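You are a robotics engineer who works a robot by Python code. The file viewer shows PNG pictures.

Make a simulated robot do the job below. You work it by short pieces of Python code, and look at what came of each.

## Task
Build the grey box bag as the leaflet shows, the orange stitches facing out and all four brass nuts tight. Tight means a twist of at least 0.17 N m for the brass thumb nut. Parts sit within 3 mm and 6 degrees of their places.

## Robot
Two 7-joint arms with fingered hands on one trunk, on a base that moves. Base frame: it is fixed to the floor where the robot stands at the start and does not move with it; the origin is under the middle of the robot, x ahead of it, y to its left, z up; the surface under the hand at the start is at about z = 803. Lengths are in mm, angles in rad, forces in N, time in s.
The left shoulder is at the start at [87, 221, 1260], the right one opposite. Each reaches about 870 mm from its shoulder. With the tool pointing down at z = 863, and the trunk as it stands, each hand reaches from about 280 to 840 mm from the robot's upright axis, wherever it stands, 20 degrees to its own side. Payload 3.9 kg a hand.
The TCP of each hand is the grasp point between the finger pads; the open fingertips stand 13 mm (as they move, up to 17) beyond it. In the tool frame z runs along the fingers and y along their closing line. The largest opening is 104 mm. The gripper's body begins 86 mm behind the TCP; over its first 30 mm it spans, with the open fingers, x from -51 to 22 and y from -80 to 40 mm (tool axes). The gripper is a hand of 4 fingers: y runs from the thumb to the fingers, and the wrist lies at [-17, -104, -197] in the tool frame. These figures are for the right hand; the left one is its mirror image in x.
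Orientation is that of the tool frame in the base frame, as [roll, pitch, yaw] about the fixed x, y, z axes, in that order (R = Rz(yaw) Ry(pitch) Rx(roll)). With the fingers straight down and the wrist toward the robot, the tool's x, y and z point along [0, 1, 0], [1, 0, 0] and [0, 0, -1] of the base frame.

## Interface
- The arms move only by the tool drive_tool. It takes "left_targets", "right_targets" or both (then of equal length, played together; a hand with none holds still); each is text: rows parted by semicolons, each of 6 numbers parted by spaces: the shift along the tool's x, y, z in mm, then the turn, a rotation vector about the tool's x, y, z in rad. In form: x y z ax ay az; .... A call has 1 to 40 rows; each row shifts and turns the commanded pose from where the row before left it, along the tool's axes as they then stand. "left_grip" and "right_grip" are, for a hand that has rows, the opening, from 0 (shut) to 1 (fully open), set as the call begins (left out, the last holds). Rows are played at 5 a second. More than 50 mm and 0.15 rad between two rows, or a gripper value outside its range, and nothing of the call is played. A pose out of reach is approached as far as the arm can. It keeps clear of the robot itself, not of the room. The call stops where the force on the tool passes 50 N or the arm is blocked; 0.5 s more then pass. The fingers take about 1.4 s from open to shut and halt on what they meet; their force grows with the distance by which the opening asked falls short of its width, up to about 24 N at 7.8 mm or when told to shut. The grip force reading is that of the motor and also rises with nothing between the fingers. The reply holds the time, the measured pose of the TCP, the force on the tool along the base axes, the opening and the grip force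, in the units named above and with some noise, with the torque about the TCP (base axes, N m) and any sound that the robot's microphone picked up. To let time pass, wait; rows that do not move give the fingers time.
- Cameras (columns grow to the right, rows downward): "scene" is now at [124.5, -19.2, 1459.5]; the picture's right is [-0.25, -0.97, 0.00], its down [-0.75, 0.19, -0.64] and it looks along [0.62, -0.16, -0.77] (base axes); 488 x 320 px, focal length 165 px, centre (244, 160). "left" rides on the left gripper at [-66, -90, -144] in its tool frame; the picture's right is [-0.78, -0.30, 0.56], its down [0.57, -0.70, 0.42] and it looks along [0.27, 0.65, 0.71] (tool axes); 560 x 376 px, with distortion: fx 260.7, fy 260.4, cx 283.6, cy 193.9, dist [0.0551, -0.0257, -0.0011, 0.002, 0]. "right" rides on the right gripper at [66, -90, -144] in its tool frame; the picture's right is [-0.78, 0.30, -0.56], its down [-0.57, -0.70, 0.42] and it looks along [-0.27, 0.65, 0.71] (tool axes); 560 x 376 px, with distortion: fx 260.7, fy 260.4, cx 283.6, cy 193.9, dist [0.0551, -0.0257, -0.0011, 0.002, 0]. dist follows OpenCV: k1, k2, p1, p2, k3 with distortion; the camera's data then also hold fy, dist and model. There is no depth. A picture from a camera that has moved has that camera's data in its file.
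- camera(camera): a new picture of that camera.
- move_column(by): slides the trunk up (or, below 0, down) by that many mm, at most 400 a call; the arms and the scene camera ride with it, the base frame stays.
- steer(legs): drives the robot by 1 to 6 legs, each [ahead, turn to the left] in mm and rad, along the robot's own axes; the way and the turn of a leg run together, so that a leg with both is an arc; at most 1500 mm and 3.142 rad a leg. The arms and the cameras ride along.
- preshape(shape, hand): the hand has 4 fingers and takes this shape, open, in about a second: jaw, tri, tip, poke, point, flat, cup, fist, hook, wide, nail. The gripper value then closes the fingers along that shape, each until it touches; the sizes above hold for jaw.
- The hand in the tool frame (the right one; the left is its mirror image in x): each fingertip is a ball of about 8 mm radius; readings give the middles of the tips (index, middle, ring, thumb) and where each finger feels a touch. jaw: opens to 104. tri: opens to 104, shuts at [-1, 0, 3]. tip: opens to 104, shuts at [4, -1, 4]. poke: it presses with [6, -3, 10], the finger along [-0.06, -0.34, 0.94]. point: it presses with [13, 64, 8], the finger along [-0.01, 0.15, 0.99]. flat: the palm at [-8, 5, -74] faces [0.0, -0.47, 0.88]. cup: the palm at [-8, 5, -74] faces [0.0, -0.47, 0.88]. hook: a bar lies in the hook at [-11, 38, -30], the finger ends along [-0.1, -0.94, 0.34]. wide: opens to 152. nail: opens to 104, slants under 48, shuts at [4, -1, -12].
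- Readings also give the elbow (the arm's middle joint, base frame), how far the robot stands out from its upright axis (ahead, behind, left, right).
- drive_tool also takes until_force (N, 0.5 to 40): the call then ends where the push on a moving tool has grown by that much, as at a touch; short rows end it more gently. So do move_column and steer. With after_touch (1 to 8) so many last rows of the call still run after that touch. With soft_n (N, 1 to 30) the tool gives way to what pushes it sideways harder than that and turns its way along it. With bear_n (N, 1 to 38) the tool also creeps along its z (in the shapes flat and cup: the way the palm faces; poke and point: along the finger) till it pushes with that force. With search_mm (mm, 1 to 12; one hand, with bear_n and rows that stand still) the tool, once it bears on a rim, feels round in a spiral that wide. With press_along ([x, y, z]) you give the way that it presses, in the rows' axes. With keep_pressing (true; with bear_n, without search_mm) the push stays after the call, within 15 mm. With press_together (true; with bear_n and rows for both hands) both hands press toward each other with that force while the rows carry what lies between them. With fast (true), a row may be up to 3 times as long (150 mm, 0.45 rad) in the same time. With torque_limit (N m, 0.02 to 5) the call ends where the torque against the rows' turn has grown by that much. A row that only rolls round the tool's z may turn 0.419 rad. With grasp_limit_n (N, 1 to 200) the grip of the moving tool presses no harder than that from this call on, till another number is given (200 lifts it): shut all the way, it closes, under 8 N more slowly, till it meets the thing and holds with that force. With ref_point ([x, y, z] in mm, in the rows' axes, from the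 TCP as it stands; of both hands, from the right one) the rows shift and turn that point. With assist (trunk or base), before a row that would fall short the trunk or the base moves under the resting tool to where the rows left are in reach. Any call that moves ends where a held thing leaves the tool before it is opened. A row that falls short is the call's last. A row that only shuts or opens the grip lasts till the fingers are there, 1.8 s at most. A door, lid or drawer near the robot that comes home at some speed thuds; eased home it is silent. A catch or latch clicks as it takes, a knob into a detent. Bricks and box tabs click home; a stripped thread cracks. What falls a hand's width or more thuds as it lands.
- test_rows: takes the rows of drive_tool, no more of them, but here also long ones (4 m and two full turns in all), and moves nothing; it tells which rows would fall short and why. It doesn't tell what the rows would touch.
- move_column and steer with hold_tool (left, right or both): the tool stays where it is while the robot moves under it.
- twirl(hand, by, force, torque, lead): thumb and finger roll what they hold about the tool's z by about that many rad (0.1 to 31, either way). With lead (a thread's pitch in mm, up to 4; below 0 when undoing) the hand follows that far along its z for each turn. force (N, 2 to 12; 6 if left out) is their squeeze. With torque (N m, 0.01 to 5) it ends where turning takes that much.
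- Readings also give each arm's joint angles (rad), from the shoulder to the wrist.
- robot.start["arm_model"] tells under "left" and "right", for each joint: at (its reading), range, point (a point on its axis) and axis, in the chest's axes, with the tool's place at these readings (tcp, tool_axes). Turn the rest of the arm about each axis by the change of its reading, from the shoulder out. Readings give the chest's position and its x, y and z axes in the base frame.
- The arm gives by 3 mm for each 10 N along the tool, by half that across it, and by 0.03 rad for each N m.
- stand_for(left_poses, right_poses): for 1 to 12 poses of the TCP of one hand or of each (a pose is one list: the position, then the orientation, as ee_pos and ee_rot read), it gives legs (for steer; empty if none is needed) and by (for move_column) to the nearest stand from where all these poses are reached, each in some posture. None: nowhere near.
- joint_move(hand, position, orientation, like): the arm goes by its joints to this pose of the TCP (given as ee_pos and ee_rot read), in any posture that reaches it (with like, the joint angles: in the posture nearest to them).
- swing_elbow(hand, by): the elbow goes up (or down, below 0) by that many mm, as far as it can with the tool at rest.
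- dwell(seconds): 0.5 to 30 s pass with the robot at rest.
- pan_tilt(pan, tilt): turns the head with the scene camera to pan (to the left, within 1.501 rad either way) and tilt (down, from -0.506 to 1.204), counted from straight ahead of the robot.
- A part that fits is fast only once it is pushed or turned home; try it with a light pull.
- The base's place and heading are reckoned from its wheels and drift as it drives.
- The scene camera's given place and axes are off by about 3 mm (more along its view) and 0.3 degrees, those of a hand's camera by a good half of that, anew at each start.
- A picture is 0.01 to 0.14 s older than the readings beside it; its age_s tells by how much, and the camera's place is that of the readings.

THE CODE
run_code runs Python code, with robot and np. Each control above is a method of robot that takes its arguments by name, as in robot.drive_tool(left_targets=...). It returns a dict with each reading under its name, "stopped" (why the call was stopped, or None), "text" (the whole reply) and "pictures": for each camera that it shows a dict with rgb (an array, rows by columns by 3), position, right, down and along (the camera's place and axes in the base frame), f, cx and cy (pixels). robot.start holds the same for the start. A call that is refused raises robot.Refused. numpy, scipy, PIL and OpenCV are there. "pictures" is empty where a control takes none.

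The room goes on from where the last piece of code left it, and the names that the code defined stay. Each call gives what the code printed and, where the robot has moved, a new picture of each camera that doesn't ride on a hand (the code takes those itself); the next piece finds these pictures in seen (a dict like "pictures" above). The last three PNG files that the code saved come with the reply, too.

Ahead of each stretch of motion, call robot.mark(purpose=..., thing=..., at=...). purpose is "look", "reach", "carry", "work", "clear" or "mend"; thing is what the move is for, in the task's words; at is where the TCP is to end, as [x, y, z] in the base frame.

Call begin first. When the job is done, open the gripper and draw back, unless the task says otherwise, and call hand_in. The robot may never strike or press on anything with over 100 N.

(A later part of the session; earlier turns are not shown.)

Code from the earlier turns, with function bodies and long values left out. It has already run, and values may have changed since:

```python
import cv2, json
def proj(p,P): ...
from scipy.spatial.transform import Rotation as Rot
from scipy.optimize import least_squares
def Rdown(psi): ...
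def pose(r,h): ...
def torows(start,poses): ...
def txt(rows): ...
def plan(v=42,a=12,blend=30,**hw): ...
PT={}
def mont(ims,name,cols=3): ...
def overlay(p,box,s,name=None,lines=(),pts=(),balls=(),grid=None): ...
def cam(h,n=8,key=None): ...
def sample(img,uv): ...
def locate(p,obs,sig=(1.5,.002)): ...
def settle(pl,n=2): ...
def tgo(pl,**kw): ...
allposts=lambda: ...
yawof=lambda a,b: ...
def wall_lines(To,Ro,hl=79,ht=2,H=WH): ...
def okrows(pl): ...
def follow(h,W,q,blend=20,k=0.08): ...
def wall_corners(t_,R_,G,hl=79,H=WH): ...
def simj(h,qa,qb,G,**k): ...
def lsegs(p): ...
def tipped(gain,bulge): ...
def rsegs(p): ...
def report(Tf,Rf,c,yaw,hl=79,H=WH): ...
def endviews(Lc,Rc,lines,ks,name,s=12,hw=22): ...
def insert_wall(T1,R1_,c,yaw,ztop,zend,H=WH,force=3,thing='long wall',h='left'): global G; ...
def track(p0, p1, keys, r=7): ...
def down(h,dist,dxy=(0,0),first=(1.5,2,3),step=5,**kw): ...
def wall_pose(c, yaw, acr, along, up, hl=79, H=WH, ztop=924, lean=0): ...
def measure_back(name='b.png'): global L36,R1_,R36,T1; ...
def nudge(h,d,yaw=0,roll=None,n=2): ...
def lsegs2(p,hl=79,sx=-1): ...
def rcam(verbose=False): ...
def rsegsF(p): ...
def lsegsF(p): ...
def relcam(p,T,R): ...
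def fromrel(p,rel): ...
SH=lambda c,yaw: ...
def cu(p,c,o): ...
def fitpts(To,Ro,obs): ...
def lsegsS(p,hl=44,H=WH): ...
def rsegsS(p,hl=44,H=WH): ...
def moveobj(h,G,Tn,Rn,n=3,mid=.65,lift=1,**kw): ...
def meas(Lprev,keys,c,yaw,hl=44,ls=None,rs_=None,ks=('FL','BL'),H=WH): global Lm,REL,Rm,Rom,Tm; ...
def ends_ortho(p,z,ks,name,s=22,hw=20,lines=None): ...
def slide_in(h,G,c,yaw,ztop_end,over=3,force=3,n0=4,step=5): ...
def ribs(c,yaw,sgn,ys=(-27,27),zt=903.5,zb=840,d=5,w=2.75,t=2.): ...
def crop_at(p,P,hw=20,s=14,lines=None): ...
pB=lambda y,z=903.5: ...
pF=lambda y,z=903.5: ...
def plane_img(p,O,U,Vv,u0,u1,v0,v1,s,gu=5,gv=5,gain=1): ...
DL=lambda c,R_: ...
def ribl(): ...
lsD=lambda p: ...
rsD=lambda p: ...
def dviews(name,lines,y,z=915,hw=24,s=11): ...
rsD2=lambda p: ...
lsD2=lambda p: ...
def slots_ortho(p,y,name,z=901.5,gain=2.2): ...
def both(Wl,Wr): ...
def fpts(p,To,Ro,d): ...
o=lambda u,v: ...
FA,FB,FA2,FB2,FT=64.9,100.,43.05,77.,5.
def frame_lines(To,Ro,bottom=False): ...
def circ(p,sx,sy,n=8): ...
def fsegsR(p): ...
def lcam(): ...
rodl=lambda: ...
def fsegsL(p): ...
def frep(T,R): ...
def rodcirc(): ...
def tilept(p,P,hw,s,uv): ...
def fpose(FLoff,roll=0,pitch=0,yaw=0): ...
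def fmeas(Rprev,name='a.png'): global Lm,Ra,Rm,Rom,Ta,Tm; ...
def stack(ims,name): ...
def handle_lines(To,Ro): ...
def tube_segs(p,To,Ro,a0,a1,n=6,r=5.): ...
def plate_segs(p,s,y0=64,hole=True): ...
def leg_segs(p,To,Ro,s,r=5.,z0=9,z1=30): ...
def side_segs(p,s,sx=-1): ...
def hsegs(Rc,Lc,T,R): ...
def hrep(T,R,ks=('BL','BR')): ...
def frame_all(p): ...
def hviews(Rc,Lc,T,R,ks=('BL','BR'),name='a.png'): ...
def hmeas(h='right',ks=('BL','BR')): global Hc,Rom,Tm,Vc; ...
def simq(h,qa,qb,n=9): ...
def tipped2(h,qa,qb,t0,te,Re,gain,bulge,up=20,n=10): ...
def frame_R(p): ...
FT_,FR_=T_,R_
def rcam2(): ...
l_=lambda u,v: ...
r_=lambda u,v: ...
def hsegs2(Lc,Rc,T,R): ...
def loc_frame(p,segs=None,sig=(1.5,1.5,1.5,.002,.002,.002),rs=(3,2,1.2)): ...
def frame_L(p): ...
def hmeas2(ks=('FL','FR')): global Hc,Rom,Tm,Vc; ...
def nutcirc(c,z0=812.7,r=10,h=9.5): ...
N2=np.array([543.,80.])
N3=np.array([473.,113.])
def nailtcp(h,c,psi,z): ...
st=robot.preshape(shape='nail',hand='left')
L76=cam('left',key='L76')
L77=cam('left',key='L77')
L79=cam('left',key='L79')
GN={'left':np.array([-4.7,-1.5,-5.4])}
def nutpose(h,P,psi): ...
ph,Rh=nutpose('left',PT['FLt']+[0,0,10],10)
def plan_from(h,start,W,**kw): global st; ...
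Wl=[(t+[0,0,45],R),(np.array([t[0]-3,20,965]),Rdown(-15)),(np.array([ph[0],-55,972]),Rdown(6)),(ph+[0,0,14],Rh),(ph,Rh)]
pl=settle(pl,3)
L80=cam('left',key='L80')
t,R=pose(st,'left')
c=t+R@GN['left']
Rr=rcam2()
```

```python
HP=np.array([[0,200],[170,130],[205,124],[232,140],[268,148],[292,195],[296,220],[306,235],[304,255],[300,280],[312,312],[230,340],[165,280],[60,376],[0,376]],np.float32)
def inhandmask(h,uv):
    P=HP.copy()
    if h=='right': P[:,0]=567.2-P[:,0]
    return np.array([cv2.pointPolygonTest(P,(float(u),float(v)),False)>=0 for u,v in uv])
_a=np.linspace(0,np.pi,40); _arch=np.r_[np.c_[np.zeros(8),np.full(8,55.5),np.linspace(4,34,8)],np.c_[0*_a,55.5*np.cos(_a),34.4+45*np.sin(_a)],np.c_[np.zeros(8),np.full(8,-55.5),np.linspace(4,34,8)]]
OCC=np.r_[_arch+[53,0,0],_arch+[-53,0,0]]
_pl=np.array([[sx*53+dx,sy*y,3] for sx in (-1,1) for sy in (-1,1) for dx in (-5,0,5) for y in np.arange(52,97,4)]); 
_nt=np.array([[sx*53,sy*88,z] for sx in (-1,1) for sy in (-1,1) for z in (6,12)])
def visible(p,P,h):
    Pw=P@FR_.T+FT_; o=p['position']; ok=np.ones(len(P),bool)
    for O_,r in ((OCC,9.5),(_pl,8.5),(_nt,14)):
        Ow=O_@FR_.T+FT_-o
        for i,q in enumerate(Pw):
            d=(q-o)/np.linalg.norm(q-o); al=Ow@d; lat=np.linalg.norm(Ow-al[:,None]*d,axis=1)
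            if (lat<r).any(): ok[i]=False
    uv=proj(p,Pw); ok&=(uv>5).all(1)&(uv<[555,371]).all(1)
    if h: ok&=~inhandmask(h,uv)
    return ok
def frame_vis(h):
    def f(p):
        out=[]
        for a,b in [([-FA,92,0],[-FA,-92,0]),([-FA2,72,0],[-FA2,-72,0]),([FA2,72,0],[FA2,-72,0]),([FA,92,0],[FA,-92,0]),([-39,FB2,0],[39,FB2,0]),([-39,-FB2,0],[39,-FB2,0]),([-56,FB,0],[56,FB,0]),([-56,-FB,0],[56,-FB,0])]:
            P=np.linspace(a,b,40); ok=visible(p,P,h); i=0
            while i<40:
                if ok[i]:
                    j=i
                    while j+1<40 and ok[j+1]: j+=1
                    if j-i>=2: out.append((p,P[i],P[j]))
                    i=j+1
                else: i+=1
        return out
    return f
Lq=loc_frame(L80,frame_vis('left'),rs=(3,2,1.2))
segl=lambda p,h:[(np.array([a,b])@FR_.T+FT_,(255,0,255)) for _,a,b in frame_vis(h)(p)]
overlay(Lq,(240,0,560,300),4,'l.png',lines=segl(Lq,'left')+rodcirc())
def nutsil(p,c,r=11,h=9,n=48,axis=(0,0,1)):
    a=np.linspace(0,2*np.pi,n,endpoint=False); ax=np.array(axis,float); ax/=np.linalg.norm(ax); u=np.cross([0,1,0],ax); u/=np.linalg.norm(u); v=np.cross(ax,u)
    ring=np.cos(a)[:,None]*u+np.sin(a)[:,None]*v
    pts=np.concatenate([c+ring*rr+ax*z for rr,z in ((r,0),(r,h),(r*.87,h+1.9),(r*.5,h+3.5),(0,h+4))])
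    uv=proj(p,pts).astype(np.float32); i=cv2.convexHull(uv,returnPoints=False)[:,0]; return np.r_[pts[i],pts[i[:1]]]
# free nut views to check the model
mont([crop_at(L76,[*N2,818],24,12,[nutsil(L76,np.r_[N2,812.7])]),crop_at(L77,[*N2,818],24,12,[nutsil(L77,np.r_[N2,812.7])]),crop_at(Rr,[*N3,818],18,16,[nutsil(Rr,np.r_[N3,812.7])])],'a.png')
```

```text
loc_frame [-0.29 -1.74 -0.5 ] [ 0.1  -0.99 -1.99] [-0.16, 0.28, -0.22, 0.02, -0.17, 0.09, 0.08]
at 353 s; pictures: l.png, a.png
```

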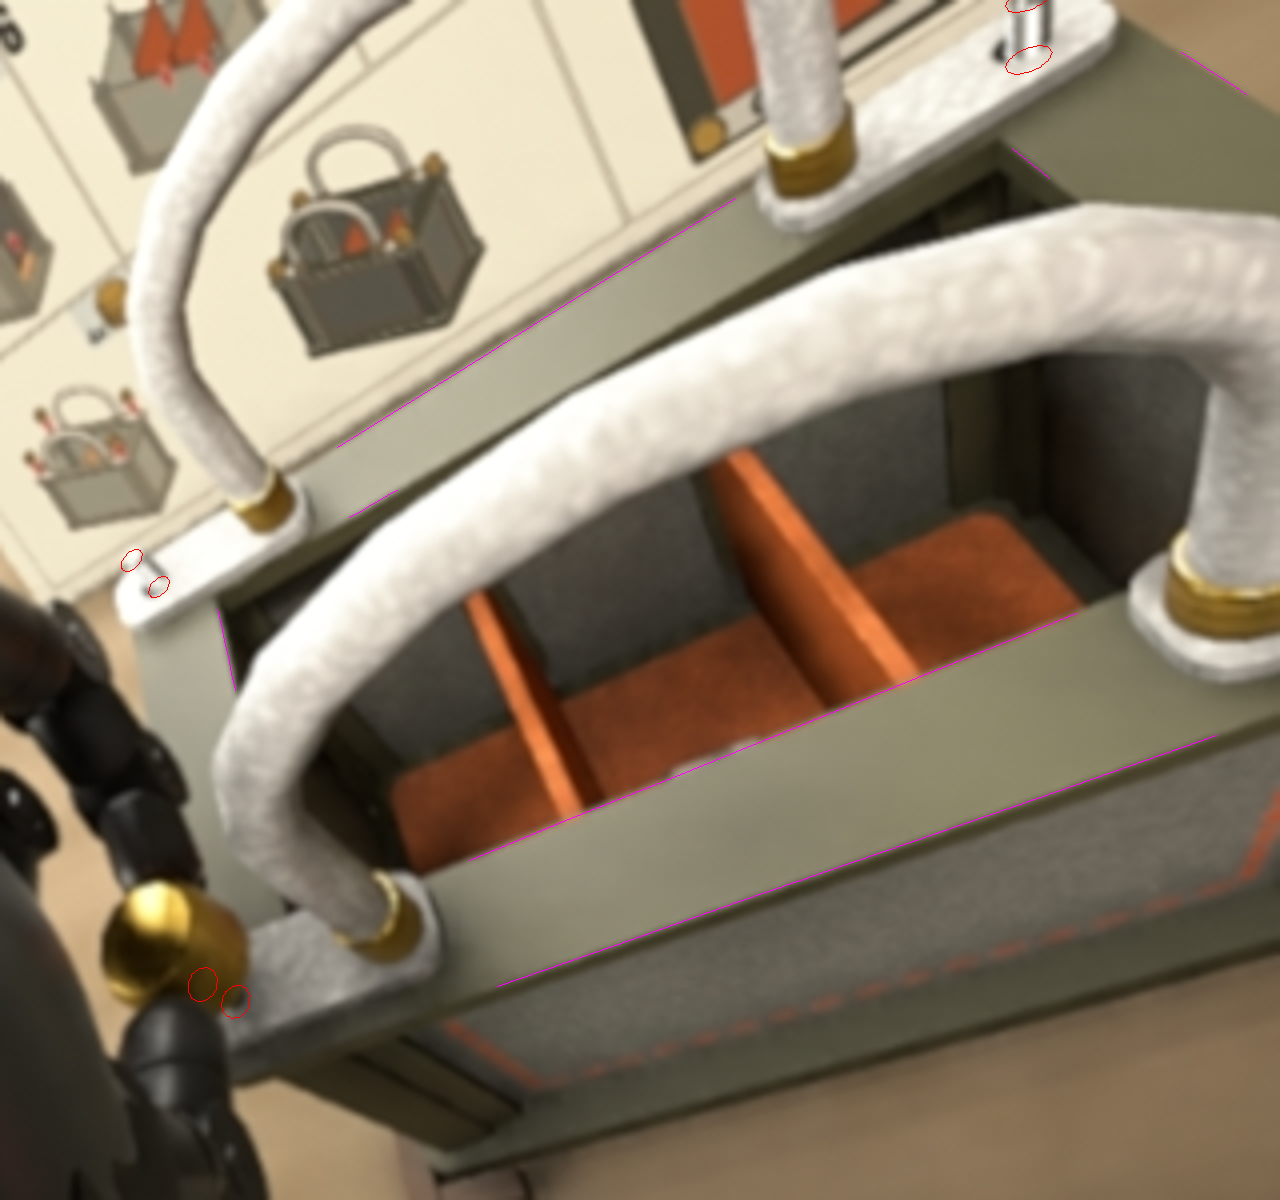

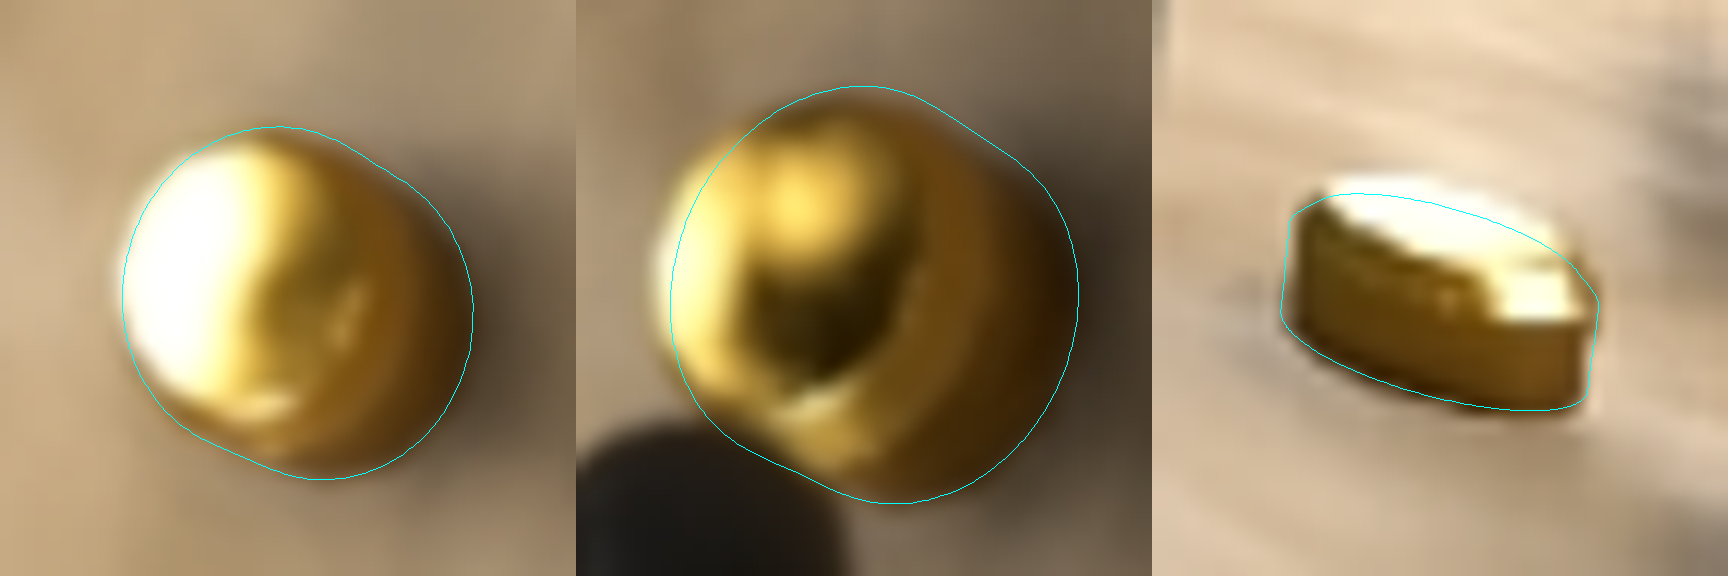

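```python
def nutsil(p,c,r=10.3,h=10,n=48,axis=(0,0,1)):
    a=np.linspace(0,2*np.pi,n,endpoint=False); ax=np.array(axis,float); ax/=np.linalg.norm(ax); u=np.cross([0,1,0],ax); u/=np.linalg.norm(u); v=np.cross(ax,u)
    ring=np.cos(a)[:,None]*u+np.sin(a)[:,None]*v
    pts=np.concatenate([np.array(c,float)+ring*rr+ax*z for rr,z in ((r,0),(r,h),(r*.87,h+2),(r*.5,h+3.6),(0,h+4.2))])
    uv=proj(p,pts).astype(np.float32); i=cv2.convexHull(uv,returnPoints=False)[:,0]; return np.r_[pts[i],pts[i[:1]]]
def rodsil(p,k,z0=934):
    c=PT[k+'t']; a=np.linspace(0,2*np.pi,24,endpoint=False); ring=np.c_[3*np.cos(a),3*np.sin(a),0*a]
    pts=np.r_[c+ring,np.r_[c[:2],z0]+ring]; uv=proj(p,pts).astype(np.float32); i=cv2.convexHull(uv,returnPoints=False)[:,0]; return (np.r_[pts[i],pts[i[:1]]],(255,0,0))
c=np.array([534.8,-85.6,951.3])
def show2(c,Lq,Rr,k='FL',other=('BL','BR')):
    mont([crop_at(Lq,c+[0,0,2],30,10,[nutsil(Lq,c),rodsil(Lq,k)]),crop_at(Rr,c,20,15,[nutsil(Rr,c),rodsil(Rr,k)])]+[crop_at(Lq,PT[o+'t']-[0,0,5],15,20,[rodsil(Lq,o)]) for o in other],'a.png',2)
show2(c,Lq,Rr)
mont([crop_at(L76,[*N2,818],24,12,[nutsil(L76,np.r_[N2,812.7])]),crop_at(L77,[*N2,818],24,12,[nutsil(L77,np.r_[N2,812.7])]),crop_at(Rr,[*N3,818],18,16,[nutsil(Rr,np.r_[N3,812.7])])],'b.png')
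```

```text
at 353 s; pictures: a.png, b.png
```

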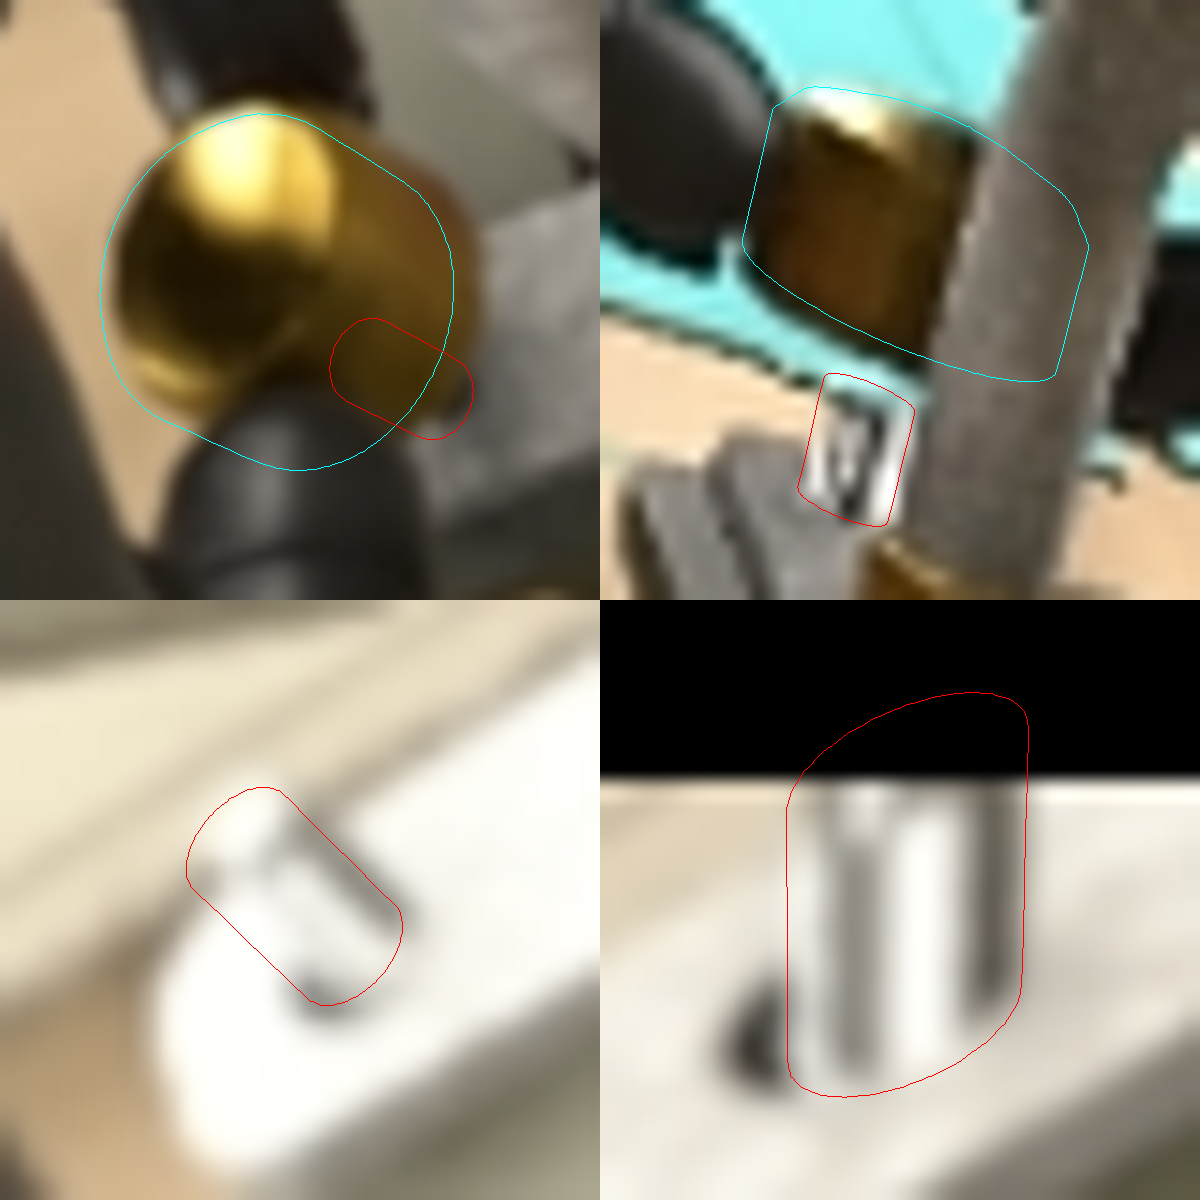

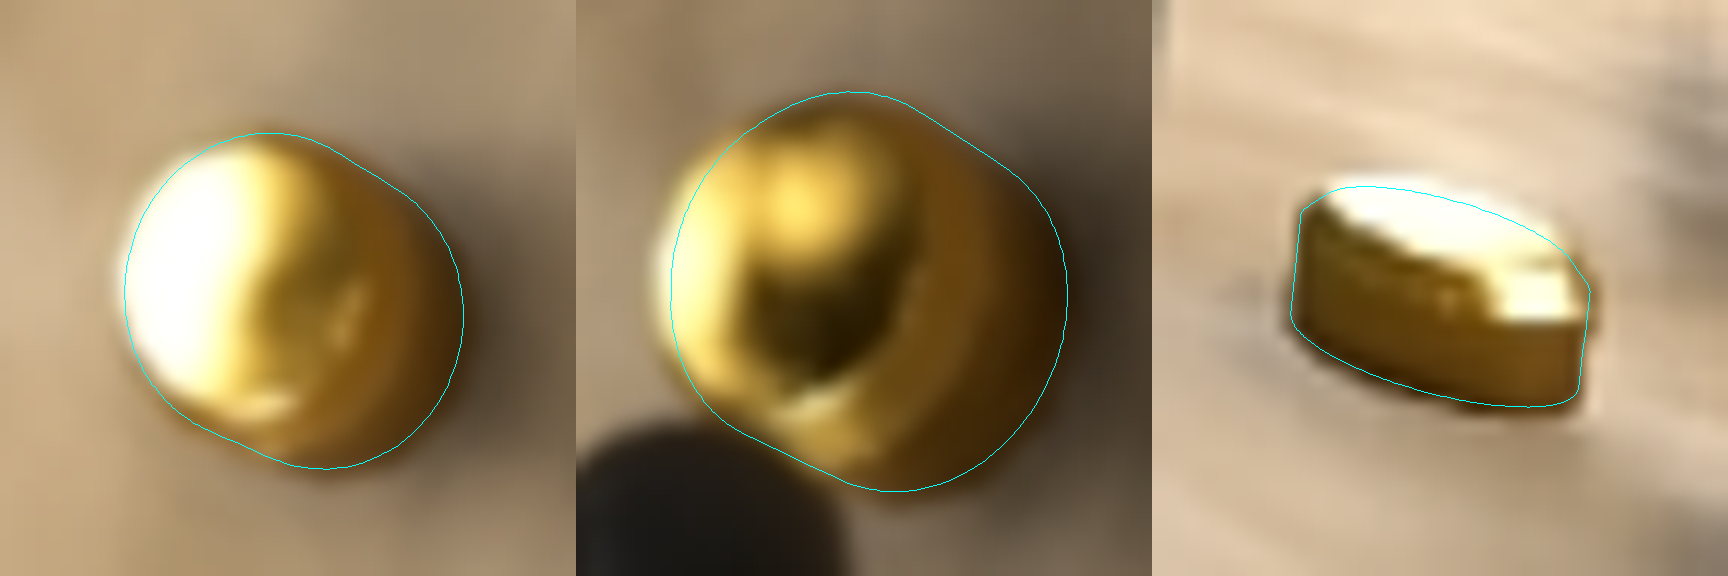

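```python
NR=10.5
def nutpts(c,r=NR,h=10,n=72,tilt=(0,0)):
    a=np.linspace(0,2*np.pi,n,endpoint=False); ring=np.c_[np.cos(a),np.sin(a),0*a]
    P=np.concatenate([ring*rr+[0,0,z] for rr,z in ((r,0),(r,h/3),(r,2*h/3),(r,h),(r*.87,h+2),(r*.5,h+3.7))])
    return (P-[0,0,7])@Rot.from_rotvec([tilt[0],tilt[1],0]).as_matrix().T+[0,0,7]+c
def hull_samples(p,P,step=1.5):
    uv=proj(p,P); i=cv2.convexHull(uv.astype(np.float32),returnPoints=False)[:,0]; H=uv[np.r_[i,i[0]]]; Q=P[np.r_[i,i[0]]]
    s=np.r_[0,np.cumsum(np.linalg.norm(np.diff(H,axis=0),axis=1))]; ss=np.arange(0,s[-1],step)
    X=np.stack([np.interp(ss,s,Q[:,k]) for k in range(3)],1); U_=proj(p,X); tg=np.roll(U_,-1,0)-np.roll(U_,1,0); tg/=np.linalg.norm(tg,axis=1,keepdims=True)
    nr=np.c_[tg[:,1],-tg[:,0]]; nr*=np.sign(((U_-U_.mean(0))*nr).sum(1))[:,None]
    return X,U_,nr
def nutfit(c0,views,prior=(3,3,1.),rs=(3,2,1.5),verbose=True):
    c=np.array(c0,float); pr=np.array(prior,float)
    for r in rs:
        D=[]
        for p,keep in views:
            X,uv,nr=hull_samples(p,nutpts(c)); s=np.arange(-r-.5,r+.51,.25); img=p['rgb'].astype(np.float32)
            prof=sample(img,uv[:,None]+nr[:,None]*s[None,:,None]); g=np.linalg.norm(prof[:,4:]-prof[:,:-4],axis=2); sg=s[2:-2]; j=g.argmax(1)
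            ok=(j>0)&(j<len(sg)-1)&(g.max(1)>8)&(prof.max((1,2))<250)
            if keep: ok&=keep(np.degrees(np.arctan2(-nr[:,1],nr[:,0]))%360)
            D.append((p,X[ok]-c,(uv+nr*sg[j][:,None])[ok],nr[ok]))
        f=lambda x:np.concatenate([((proj(p,X+x)-u)*n).sum(1)/.6 for p,X,u,n in D]+[(x-c0)/pr])
        c=least_squares(f,c,loss='cauchy',f_scale=1.5).x
    if verbose: print('nut',np.round(c,2),[(len(X),round(float(np.median(((proj(p,X+c)-u)*n).sum(1))),2)) for p,X,u,n in D])
    return c
def nutsil(p,c,**kw):
    P=nutpts(np.array(c,float),**kw); uv=proj(p,P).astype(np.float32); i=cv2.convexHull(uv,returnPoints=False)[:,0]; return P[np.r_[i,i[0]]]
keepL=lambda a:~((a>232)&(a<305))
keepR=lambda a:((a>60)&(a<110))|((a>200)&(a<262))
c=nutfit(np.array([535.3,-87,950.8]),[(Lq,keepL),(Rr,keepR)])
c1=nutfit(np.array([535.3,-87,950.8]),[(Lq,keepL)],prior=(3,3,.2))
show2(c,Lq,Rr)
# nut in the tool frame, through the camera
def cam2tool(Lq,Lc,P):
    t,R=Lc['ee']; A=np.stack([Lq['right'],Lq['down'],Lq['along']],1); B=np.stack([Lc['right'],Lc['down'],Lc['along']],1)
    return R.T@(B@(A.T@(P-Lq['position']))+Lc['position']-t)
print(cam2tool(Lq,L80,c), c-PT['FLt'])
c2=nutfit(np.r_[N2,812.7],[(L79,keepL)],prior=(3,3,.2)); print(cam2tool(L79,L79,c2))
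```

```text
nut [534.63 -87.22 950.93] [(47, -0.43), (17, -0.72)]
nut [532.66 -89.06 954.56] [(44, -0.06)]
[-4.52 -1.08 -5.74] [ 0.13 -3.19  7.71]
nut [542.8   80.08 812.79] [(40, -0.23)]
[-4.    0.12 -5.48]
at 353 s; pictures: a.png
```

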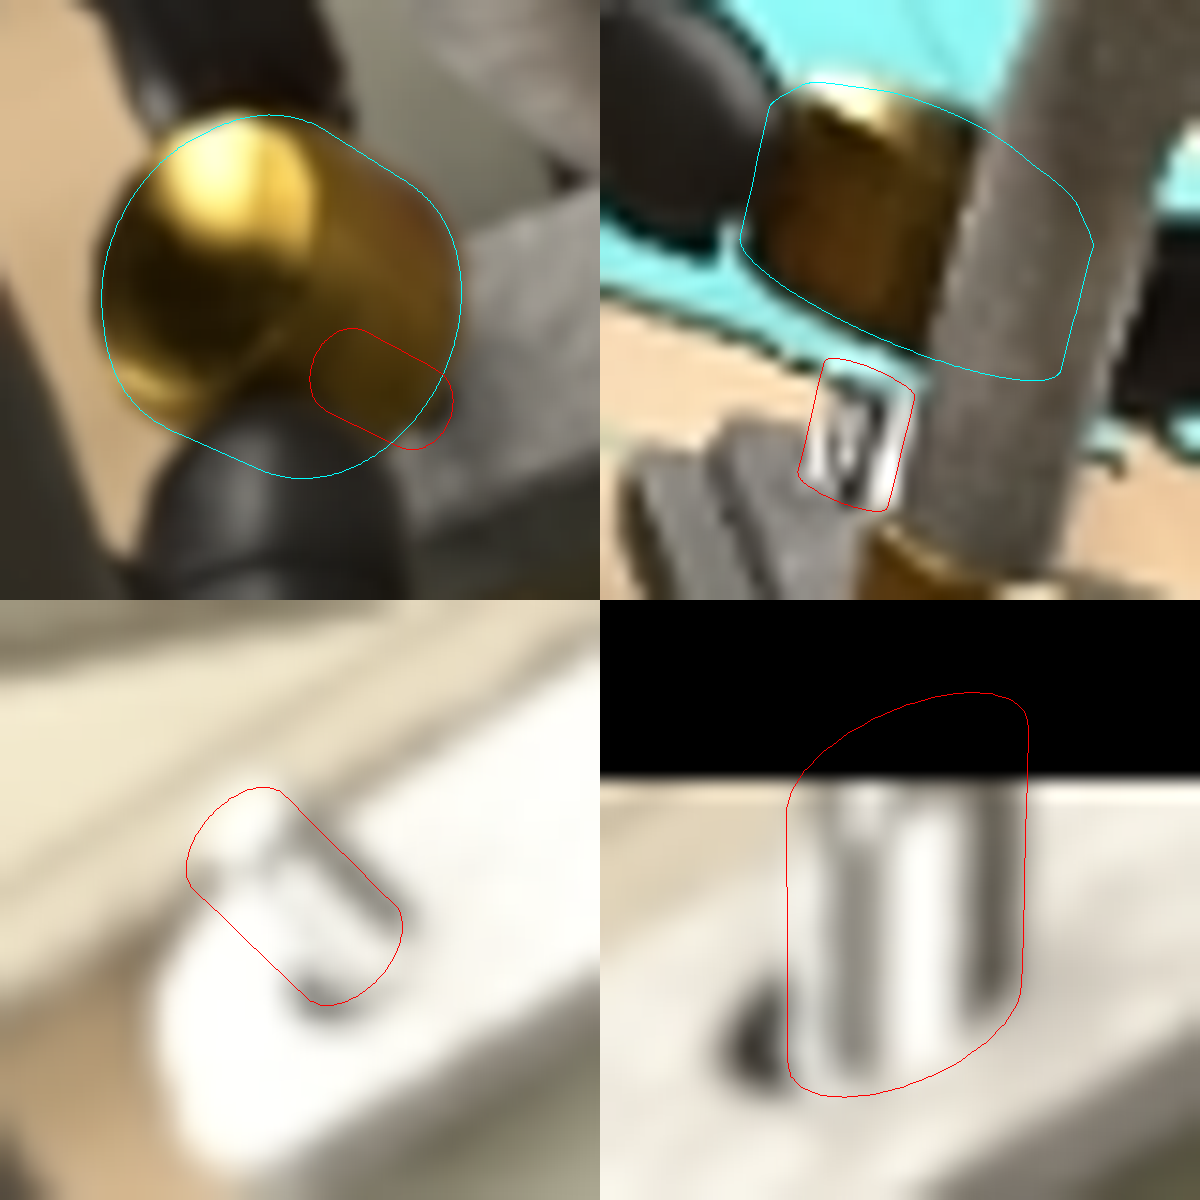

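```python
NR=10.8
def nutpts(c,r=None,h=10,n=72,tilt=(0,0)):
    r=r or NR
    a=np.linspace(0,2*np.pi,n,endpoint=False); ring=np.c_[np.cos(a),np.sin(a),0*a]
    P=np.concatenate([ring*rr+[0,0,z] for rr,z in ((r,0),(r,h/3),(r,2*h/3),(r,h),(r*.87,h+2),(r*.5,h+3.7))])
    return (P-[0,0,7])@Rot.from_rotvec([tilt[0],tilt[1],0]).as_matrix().T+[0,0,7]+c
def nutfit(c0,views,prior=(3,3,1.),rs=(3,2,1.5),verbose=True):
    c0=np.array(c0,float); c=c0.copy(); pr=np.array(prior,float)
    rob=lambda e:np.sign(e)*np.sqrt(2.25*np.log1p(e*e/2.25))
    for r in rs:
        D=[]
        for p,keep in views:
            X,uv,nr=hull_samples(p,nutpts(c)); s=np.arange(-r-.5,r+.51,.25); img=p['rgb'].astype(np.float32)
            prof=sample(img,uv[:,None]+nr[:,None]*s[None,:,None]); g=np.linalg.norm(prof[:,4:]-prof[:,:-4],axis=2); sg=s[2:-2]; j=g.argmax(1)
            ok=(j>0)&(j<len(sg)-1)&(g.max(1)>8)&(prof.max((1,2))<250)
            if keep: ok&=keep(np.degrees(np.arctan2(-nr[:,1],nr[:,0]))%360)
            D.append((p,X[ok]-c,(uv+nr*sg[j][:,None])[ok],nr[ok]))
        # a free edge bias per view takes up blur and size errors
        f=lambda x:np.concatenate([rob((((proj(p,X+x[:3])-u)*n).sum(1)+x[3+i])/.6) for i,(p,X,u,n) in enumerate(D)]+[(x[:3]-c0)/pr,x[3:]/.3])
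        x=least_squares(f,np.r_[c,np.zeros(len(D))]).x; c=x[:3]
    if verbose: print('nut',np.round(c,2),'bias',np.round(x[3:],2),[len(d[1]) for d in D])
    return c
c=nutfit(np.array([534.7,-87,950.8]),[(Lq,keepL),(Rr,keepR)]); gt=cam2tool(Lq,L80,c); print(gt)
d=PT['FLt']+[0,0,3.2]-c; print(d)
nudge('left',d,n=3)
L81=cam('left',key='L81'); Lq=loc_frame(L81,frame_vis('left')); Rr=rcam2()
t,R=pose(st,'left'); c=nutfit(t+R@gt+Lq['position']-L81['position'],[(Lq,keepL),(Rr,keepR)]); print(c-PT['FLt'],cam2tool(Lq,L81,c))
show2(c,Lq,Rr)
```

```text
nut [534.85 -86.83 950.71] bias [0.16 0.36] [46, 17]
[-4.18 -0.79 -5.52]
[-0.36  2.8  -4.28]
t 353.4 stopped None
left [533.4 -77.4 940.1] [-3.138, 0.0, 1.744] F [-0.7  0.9 -0.2] M [0.01, 0.03, 0.02] w 16.8 g 4.6
left joints allow a turn about the tool's z of: [3.84, -0.873]
left_mean force [0.13, 0.05, -0.9]
left_touch [[-8.1, 9.0, -11.8], None, None, [-1.3, -12.1, -14.5]]
loc_frame [ 2.45 -0.58 -1.65] [-0.    1.27 -2.09] [0.02, -0.07, 0.07, 0.05, -0.11]
tracked ['BLt', 'BRt', 'lfTL', 'jFL']
locate [-0.04 -0.06 -0.09  0.02 -0.05 -0.  ] [0.17 0.14 0.03 0.08]
nut [535.13 -82.68 945.12] bias [0.03 0.37] [48, 12]
[0.63 1.34 1.9 ] [-4.36 -1.5  -6.76]
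at 353 s; pictures: scene, a.png
```

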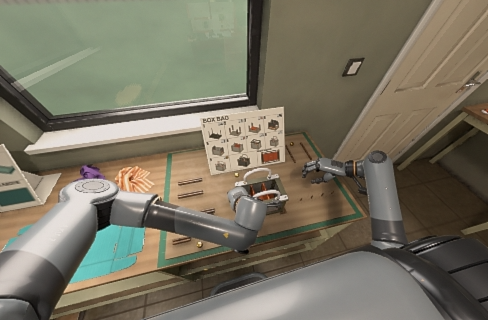

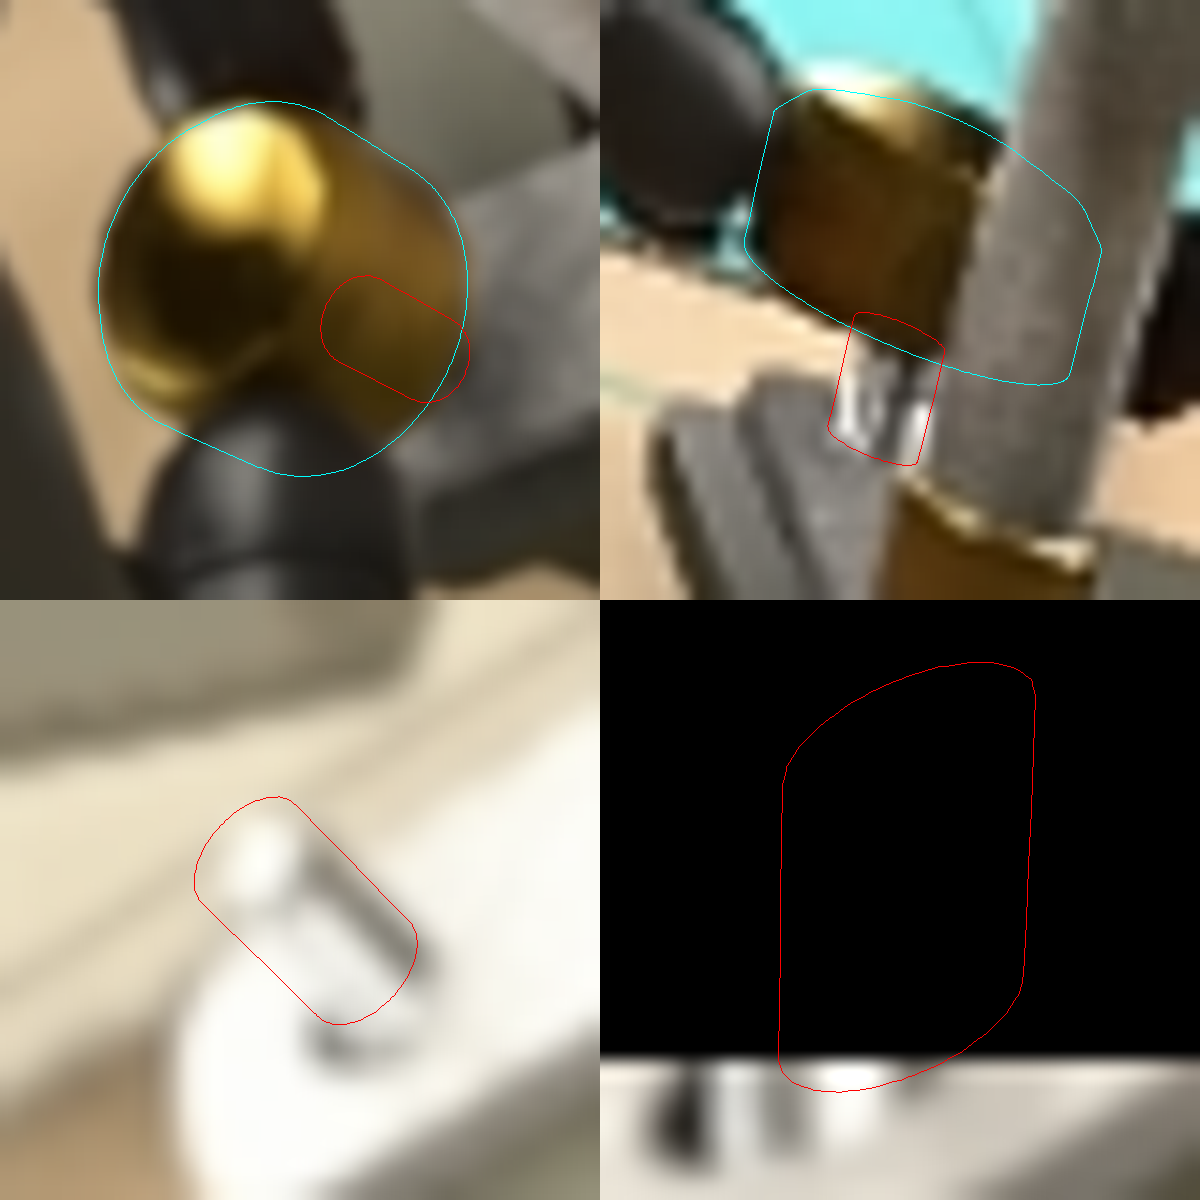

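```python
Lq0=loc_frame(L80,frame_vis('left'))
def shifted(Lq0,Lnew,d):
    q=dict(Lq0); q['rgb']=Lnew['rgb']; q['position']=Lq0['position']+np.array(d); return q
q=shifted(Lq0,L81,d)
Lq=loc_frame(q,frame_vis('left'),sig=(1.5,1.5,1.5,.001,.001,.001)); print(Lq['position']-L81['position'],Lq['position']-Lq0['position'])
Lq=loc_frame(Lq,frame_vis('left'),sig=(1.5,1.5,1.5,.001,.001,.001))
c=nutfit(t+R@gt+Lq['position']-L81['position'],[(Lq,keepL),(Rr,keepR)]); print(c-PT['FLt'],cam2tool(Lq,L81,c))
show2(c,Lq,Rr)
overlay(Lq,(240,0,560,300),4,'l.png',lines=segl(Lq,'left')+rodcirc())
```

```text
loc_frame [-0.29 -1.74 -0.5 ] [ 0.1  -0.99 -1.99] [-0.16, 0.28, -0.22, 0.02, -0.17, 0.09, 0.08]
loc_frame [ 1.49  1.74 -2.85] [ 0.15  0.39 -0.2 ] [0.07, -0.1, 0.05, 0.1, -0.4]
[ 2.34 -0.5  -2.13] [ 1.13  4.55 -7.13]
loc_frame [ 0.03 -0.05  0.09] [-0.16  0.36 -0.2 ] [0.07, -0.08, 0.05, 0.01]
nut [535.09 -82.87 945.13] bias [-0.01  0.23] [48, 12]
[0.59 1.16 1.9 ] [-4.53 -1.72 -7.04]
at 353 s; pictures: a.png, l.png
```

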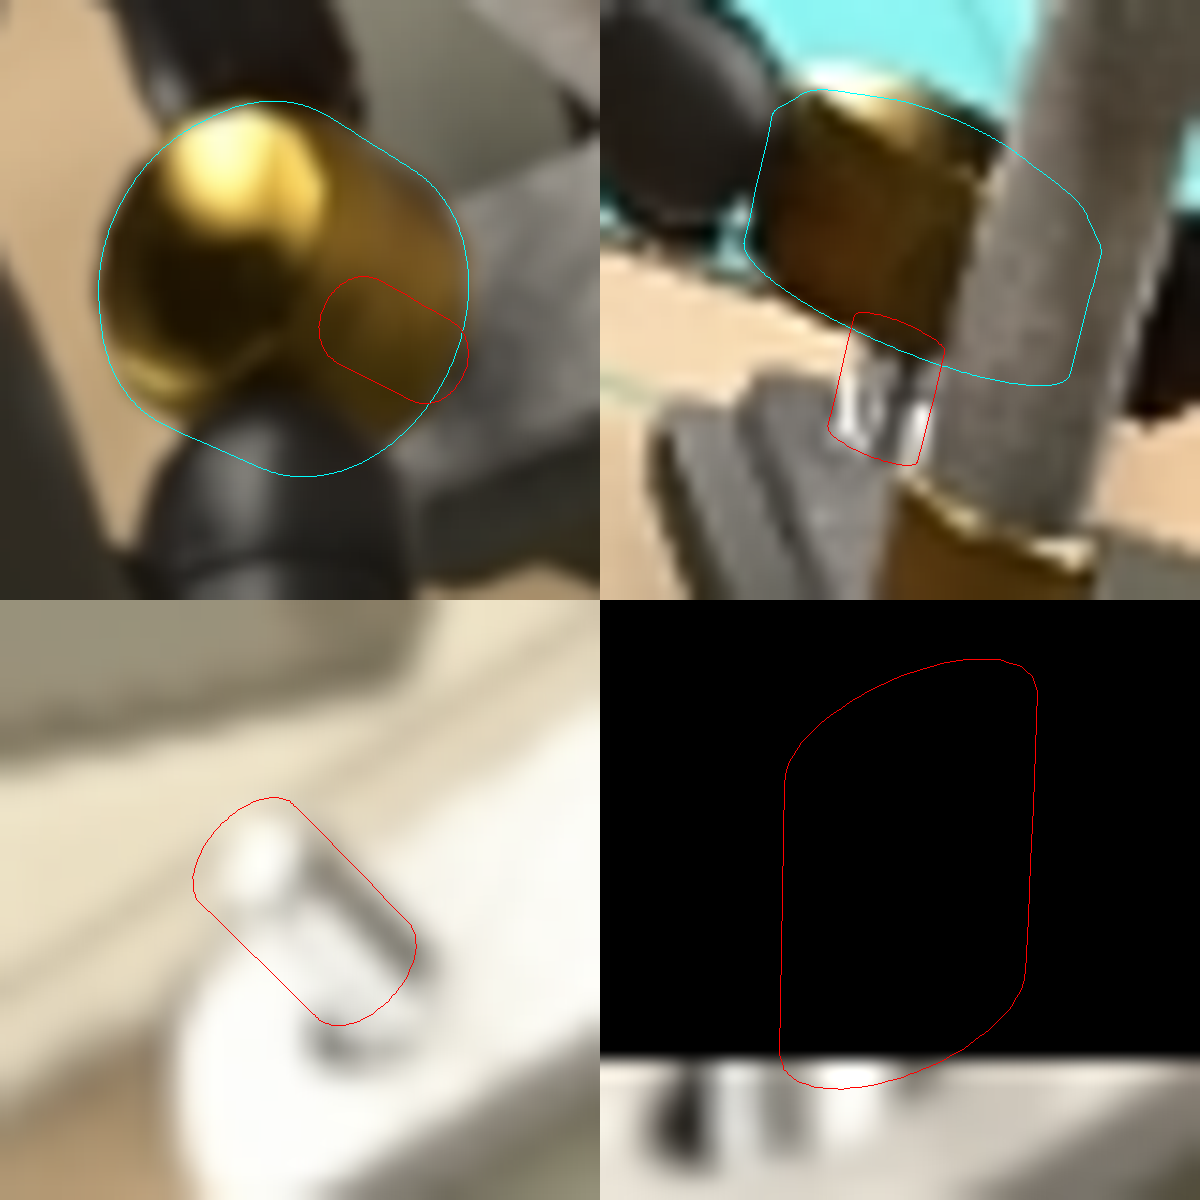

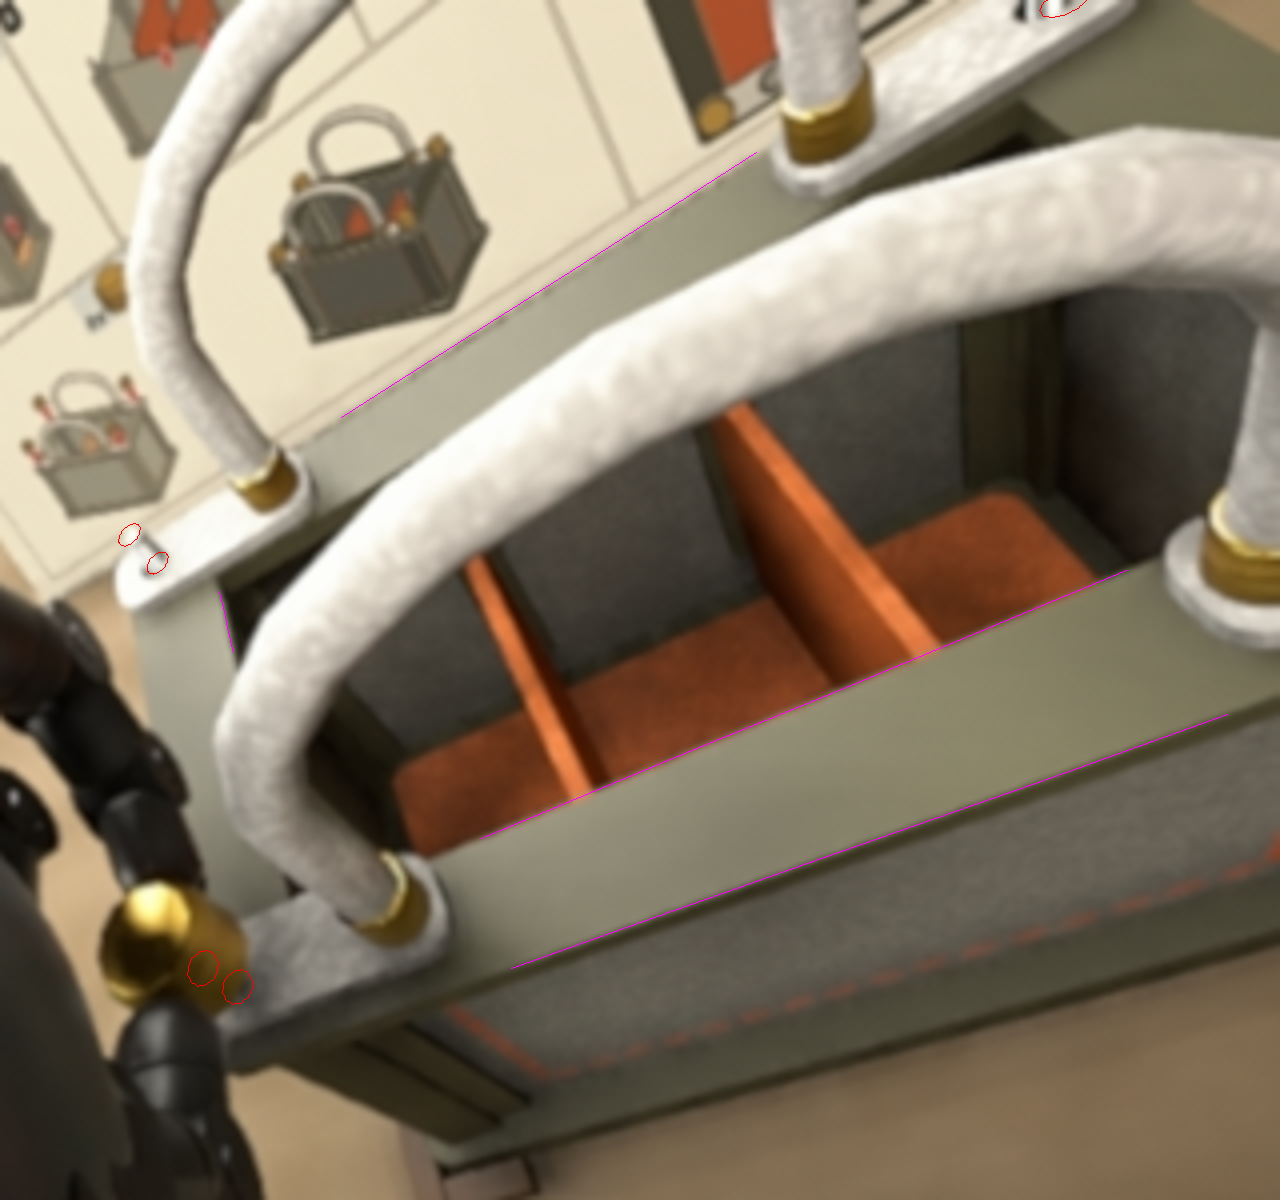

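```python
for nm,sx,sy in (('cFL',-1,1),('cFR',-1,-1),('cBL',1,1),('cBR',1,-1)): PT[nm]=FT_+FR_@np.array([sx*53,sy*55.5,7])
PT['BLb']=PT['BLt']-[0,0,8]; PT['BRb']=PT['BRt']-[0,0,8]; PT['FLb']=PT['FLt']-[0,0,8]; PT['FRb']=PT['FRt']-[0,0,8]
print({k:np.round(PT[k],1) for k in ('iBR','iFL','iBL','iFR')})
o=track(Lq0,Lq,['cFL','cBL','cBR','BLb','iBL','iBR'])
Lq=locate(shifted(Lq0,L81,d),o,sig=(1.5,.001)); print(Lq['position']-Lq0['position'])
c=nutfit(t+R@gt+Lq['position']-L81['position'],[(Lq,keepL),(Rr,keepR)]); print(c-PT['FLt'],cam2tool(Lq,L81,c))
show2(c,Lq,Rr)
overlay(Lq,(240,0,560,300),4,'l.png',lines=segl(Lq,'left')+rodcirc())
```

```text
{'iBR': array([ 624.1, -253.4,  930.3]), 'iFL': array([543.5, -96.4, 929.9]), 'iBL': array([629.6, -99.5, 930. ]), 'iFR': array([ 538. , -250.3,  930.1])}
tracked ['cFL', 'cBL', 'cBR', 'BLb', 'iBL', 'iBR']
locate [ 0.19  0.44 -0.32 -0.09  0.04  0.04] [0.12 0.21 0.07 0.17 0.11 0.11]
[-0.16  3.24 -4.61]
nut [534.84 -83.05 945.85] bias [0.2  0.29] [47, 12]
[0.34 0.98 2.62] [-3.67 -0.54 -5.28]
at 353 s; pictures: a.png, l.png
```

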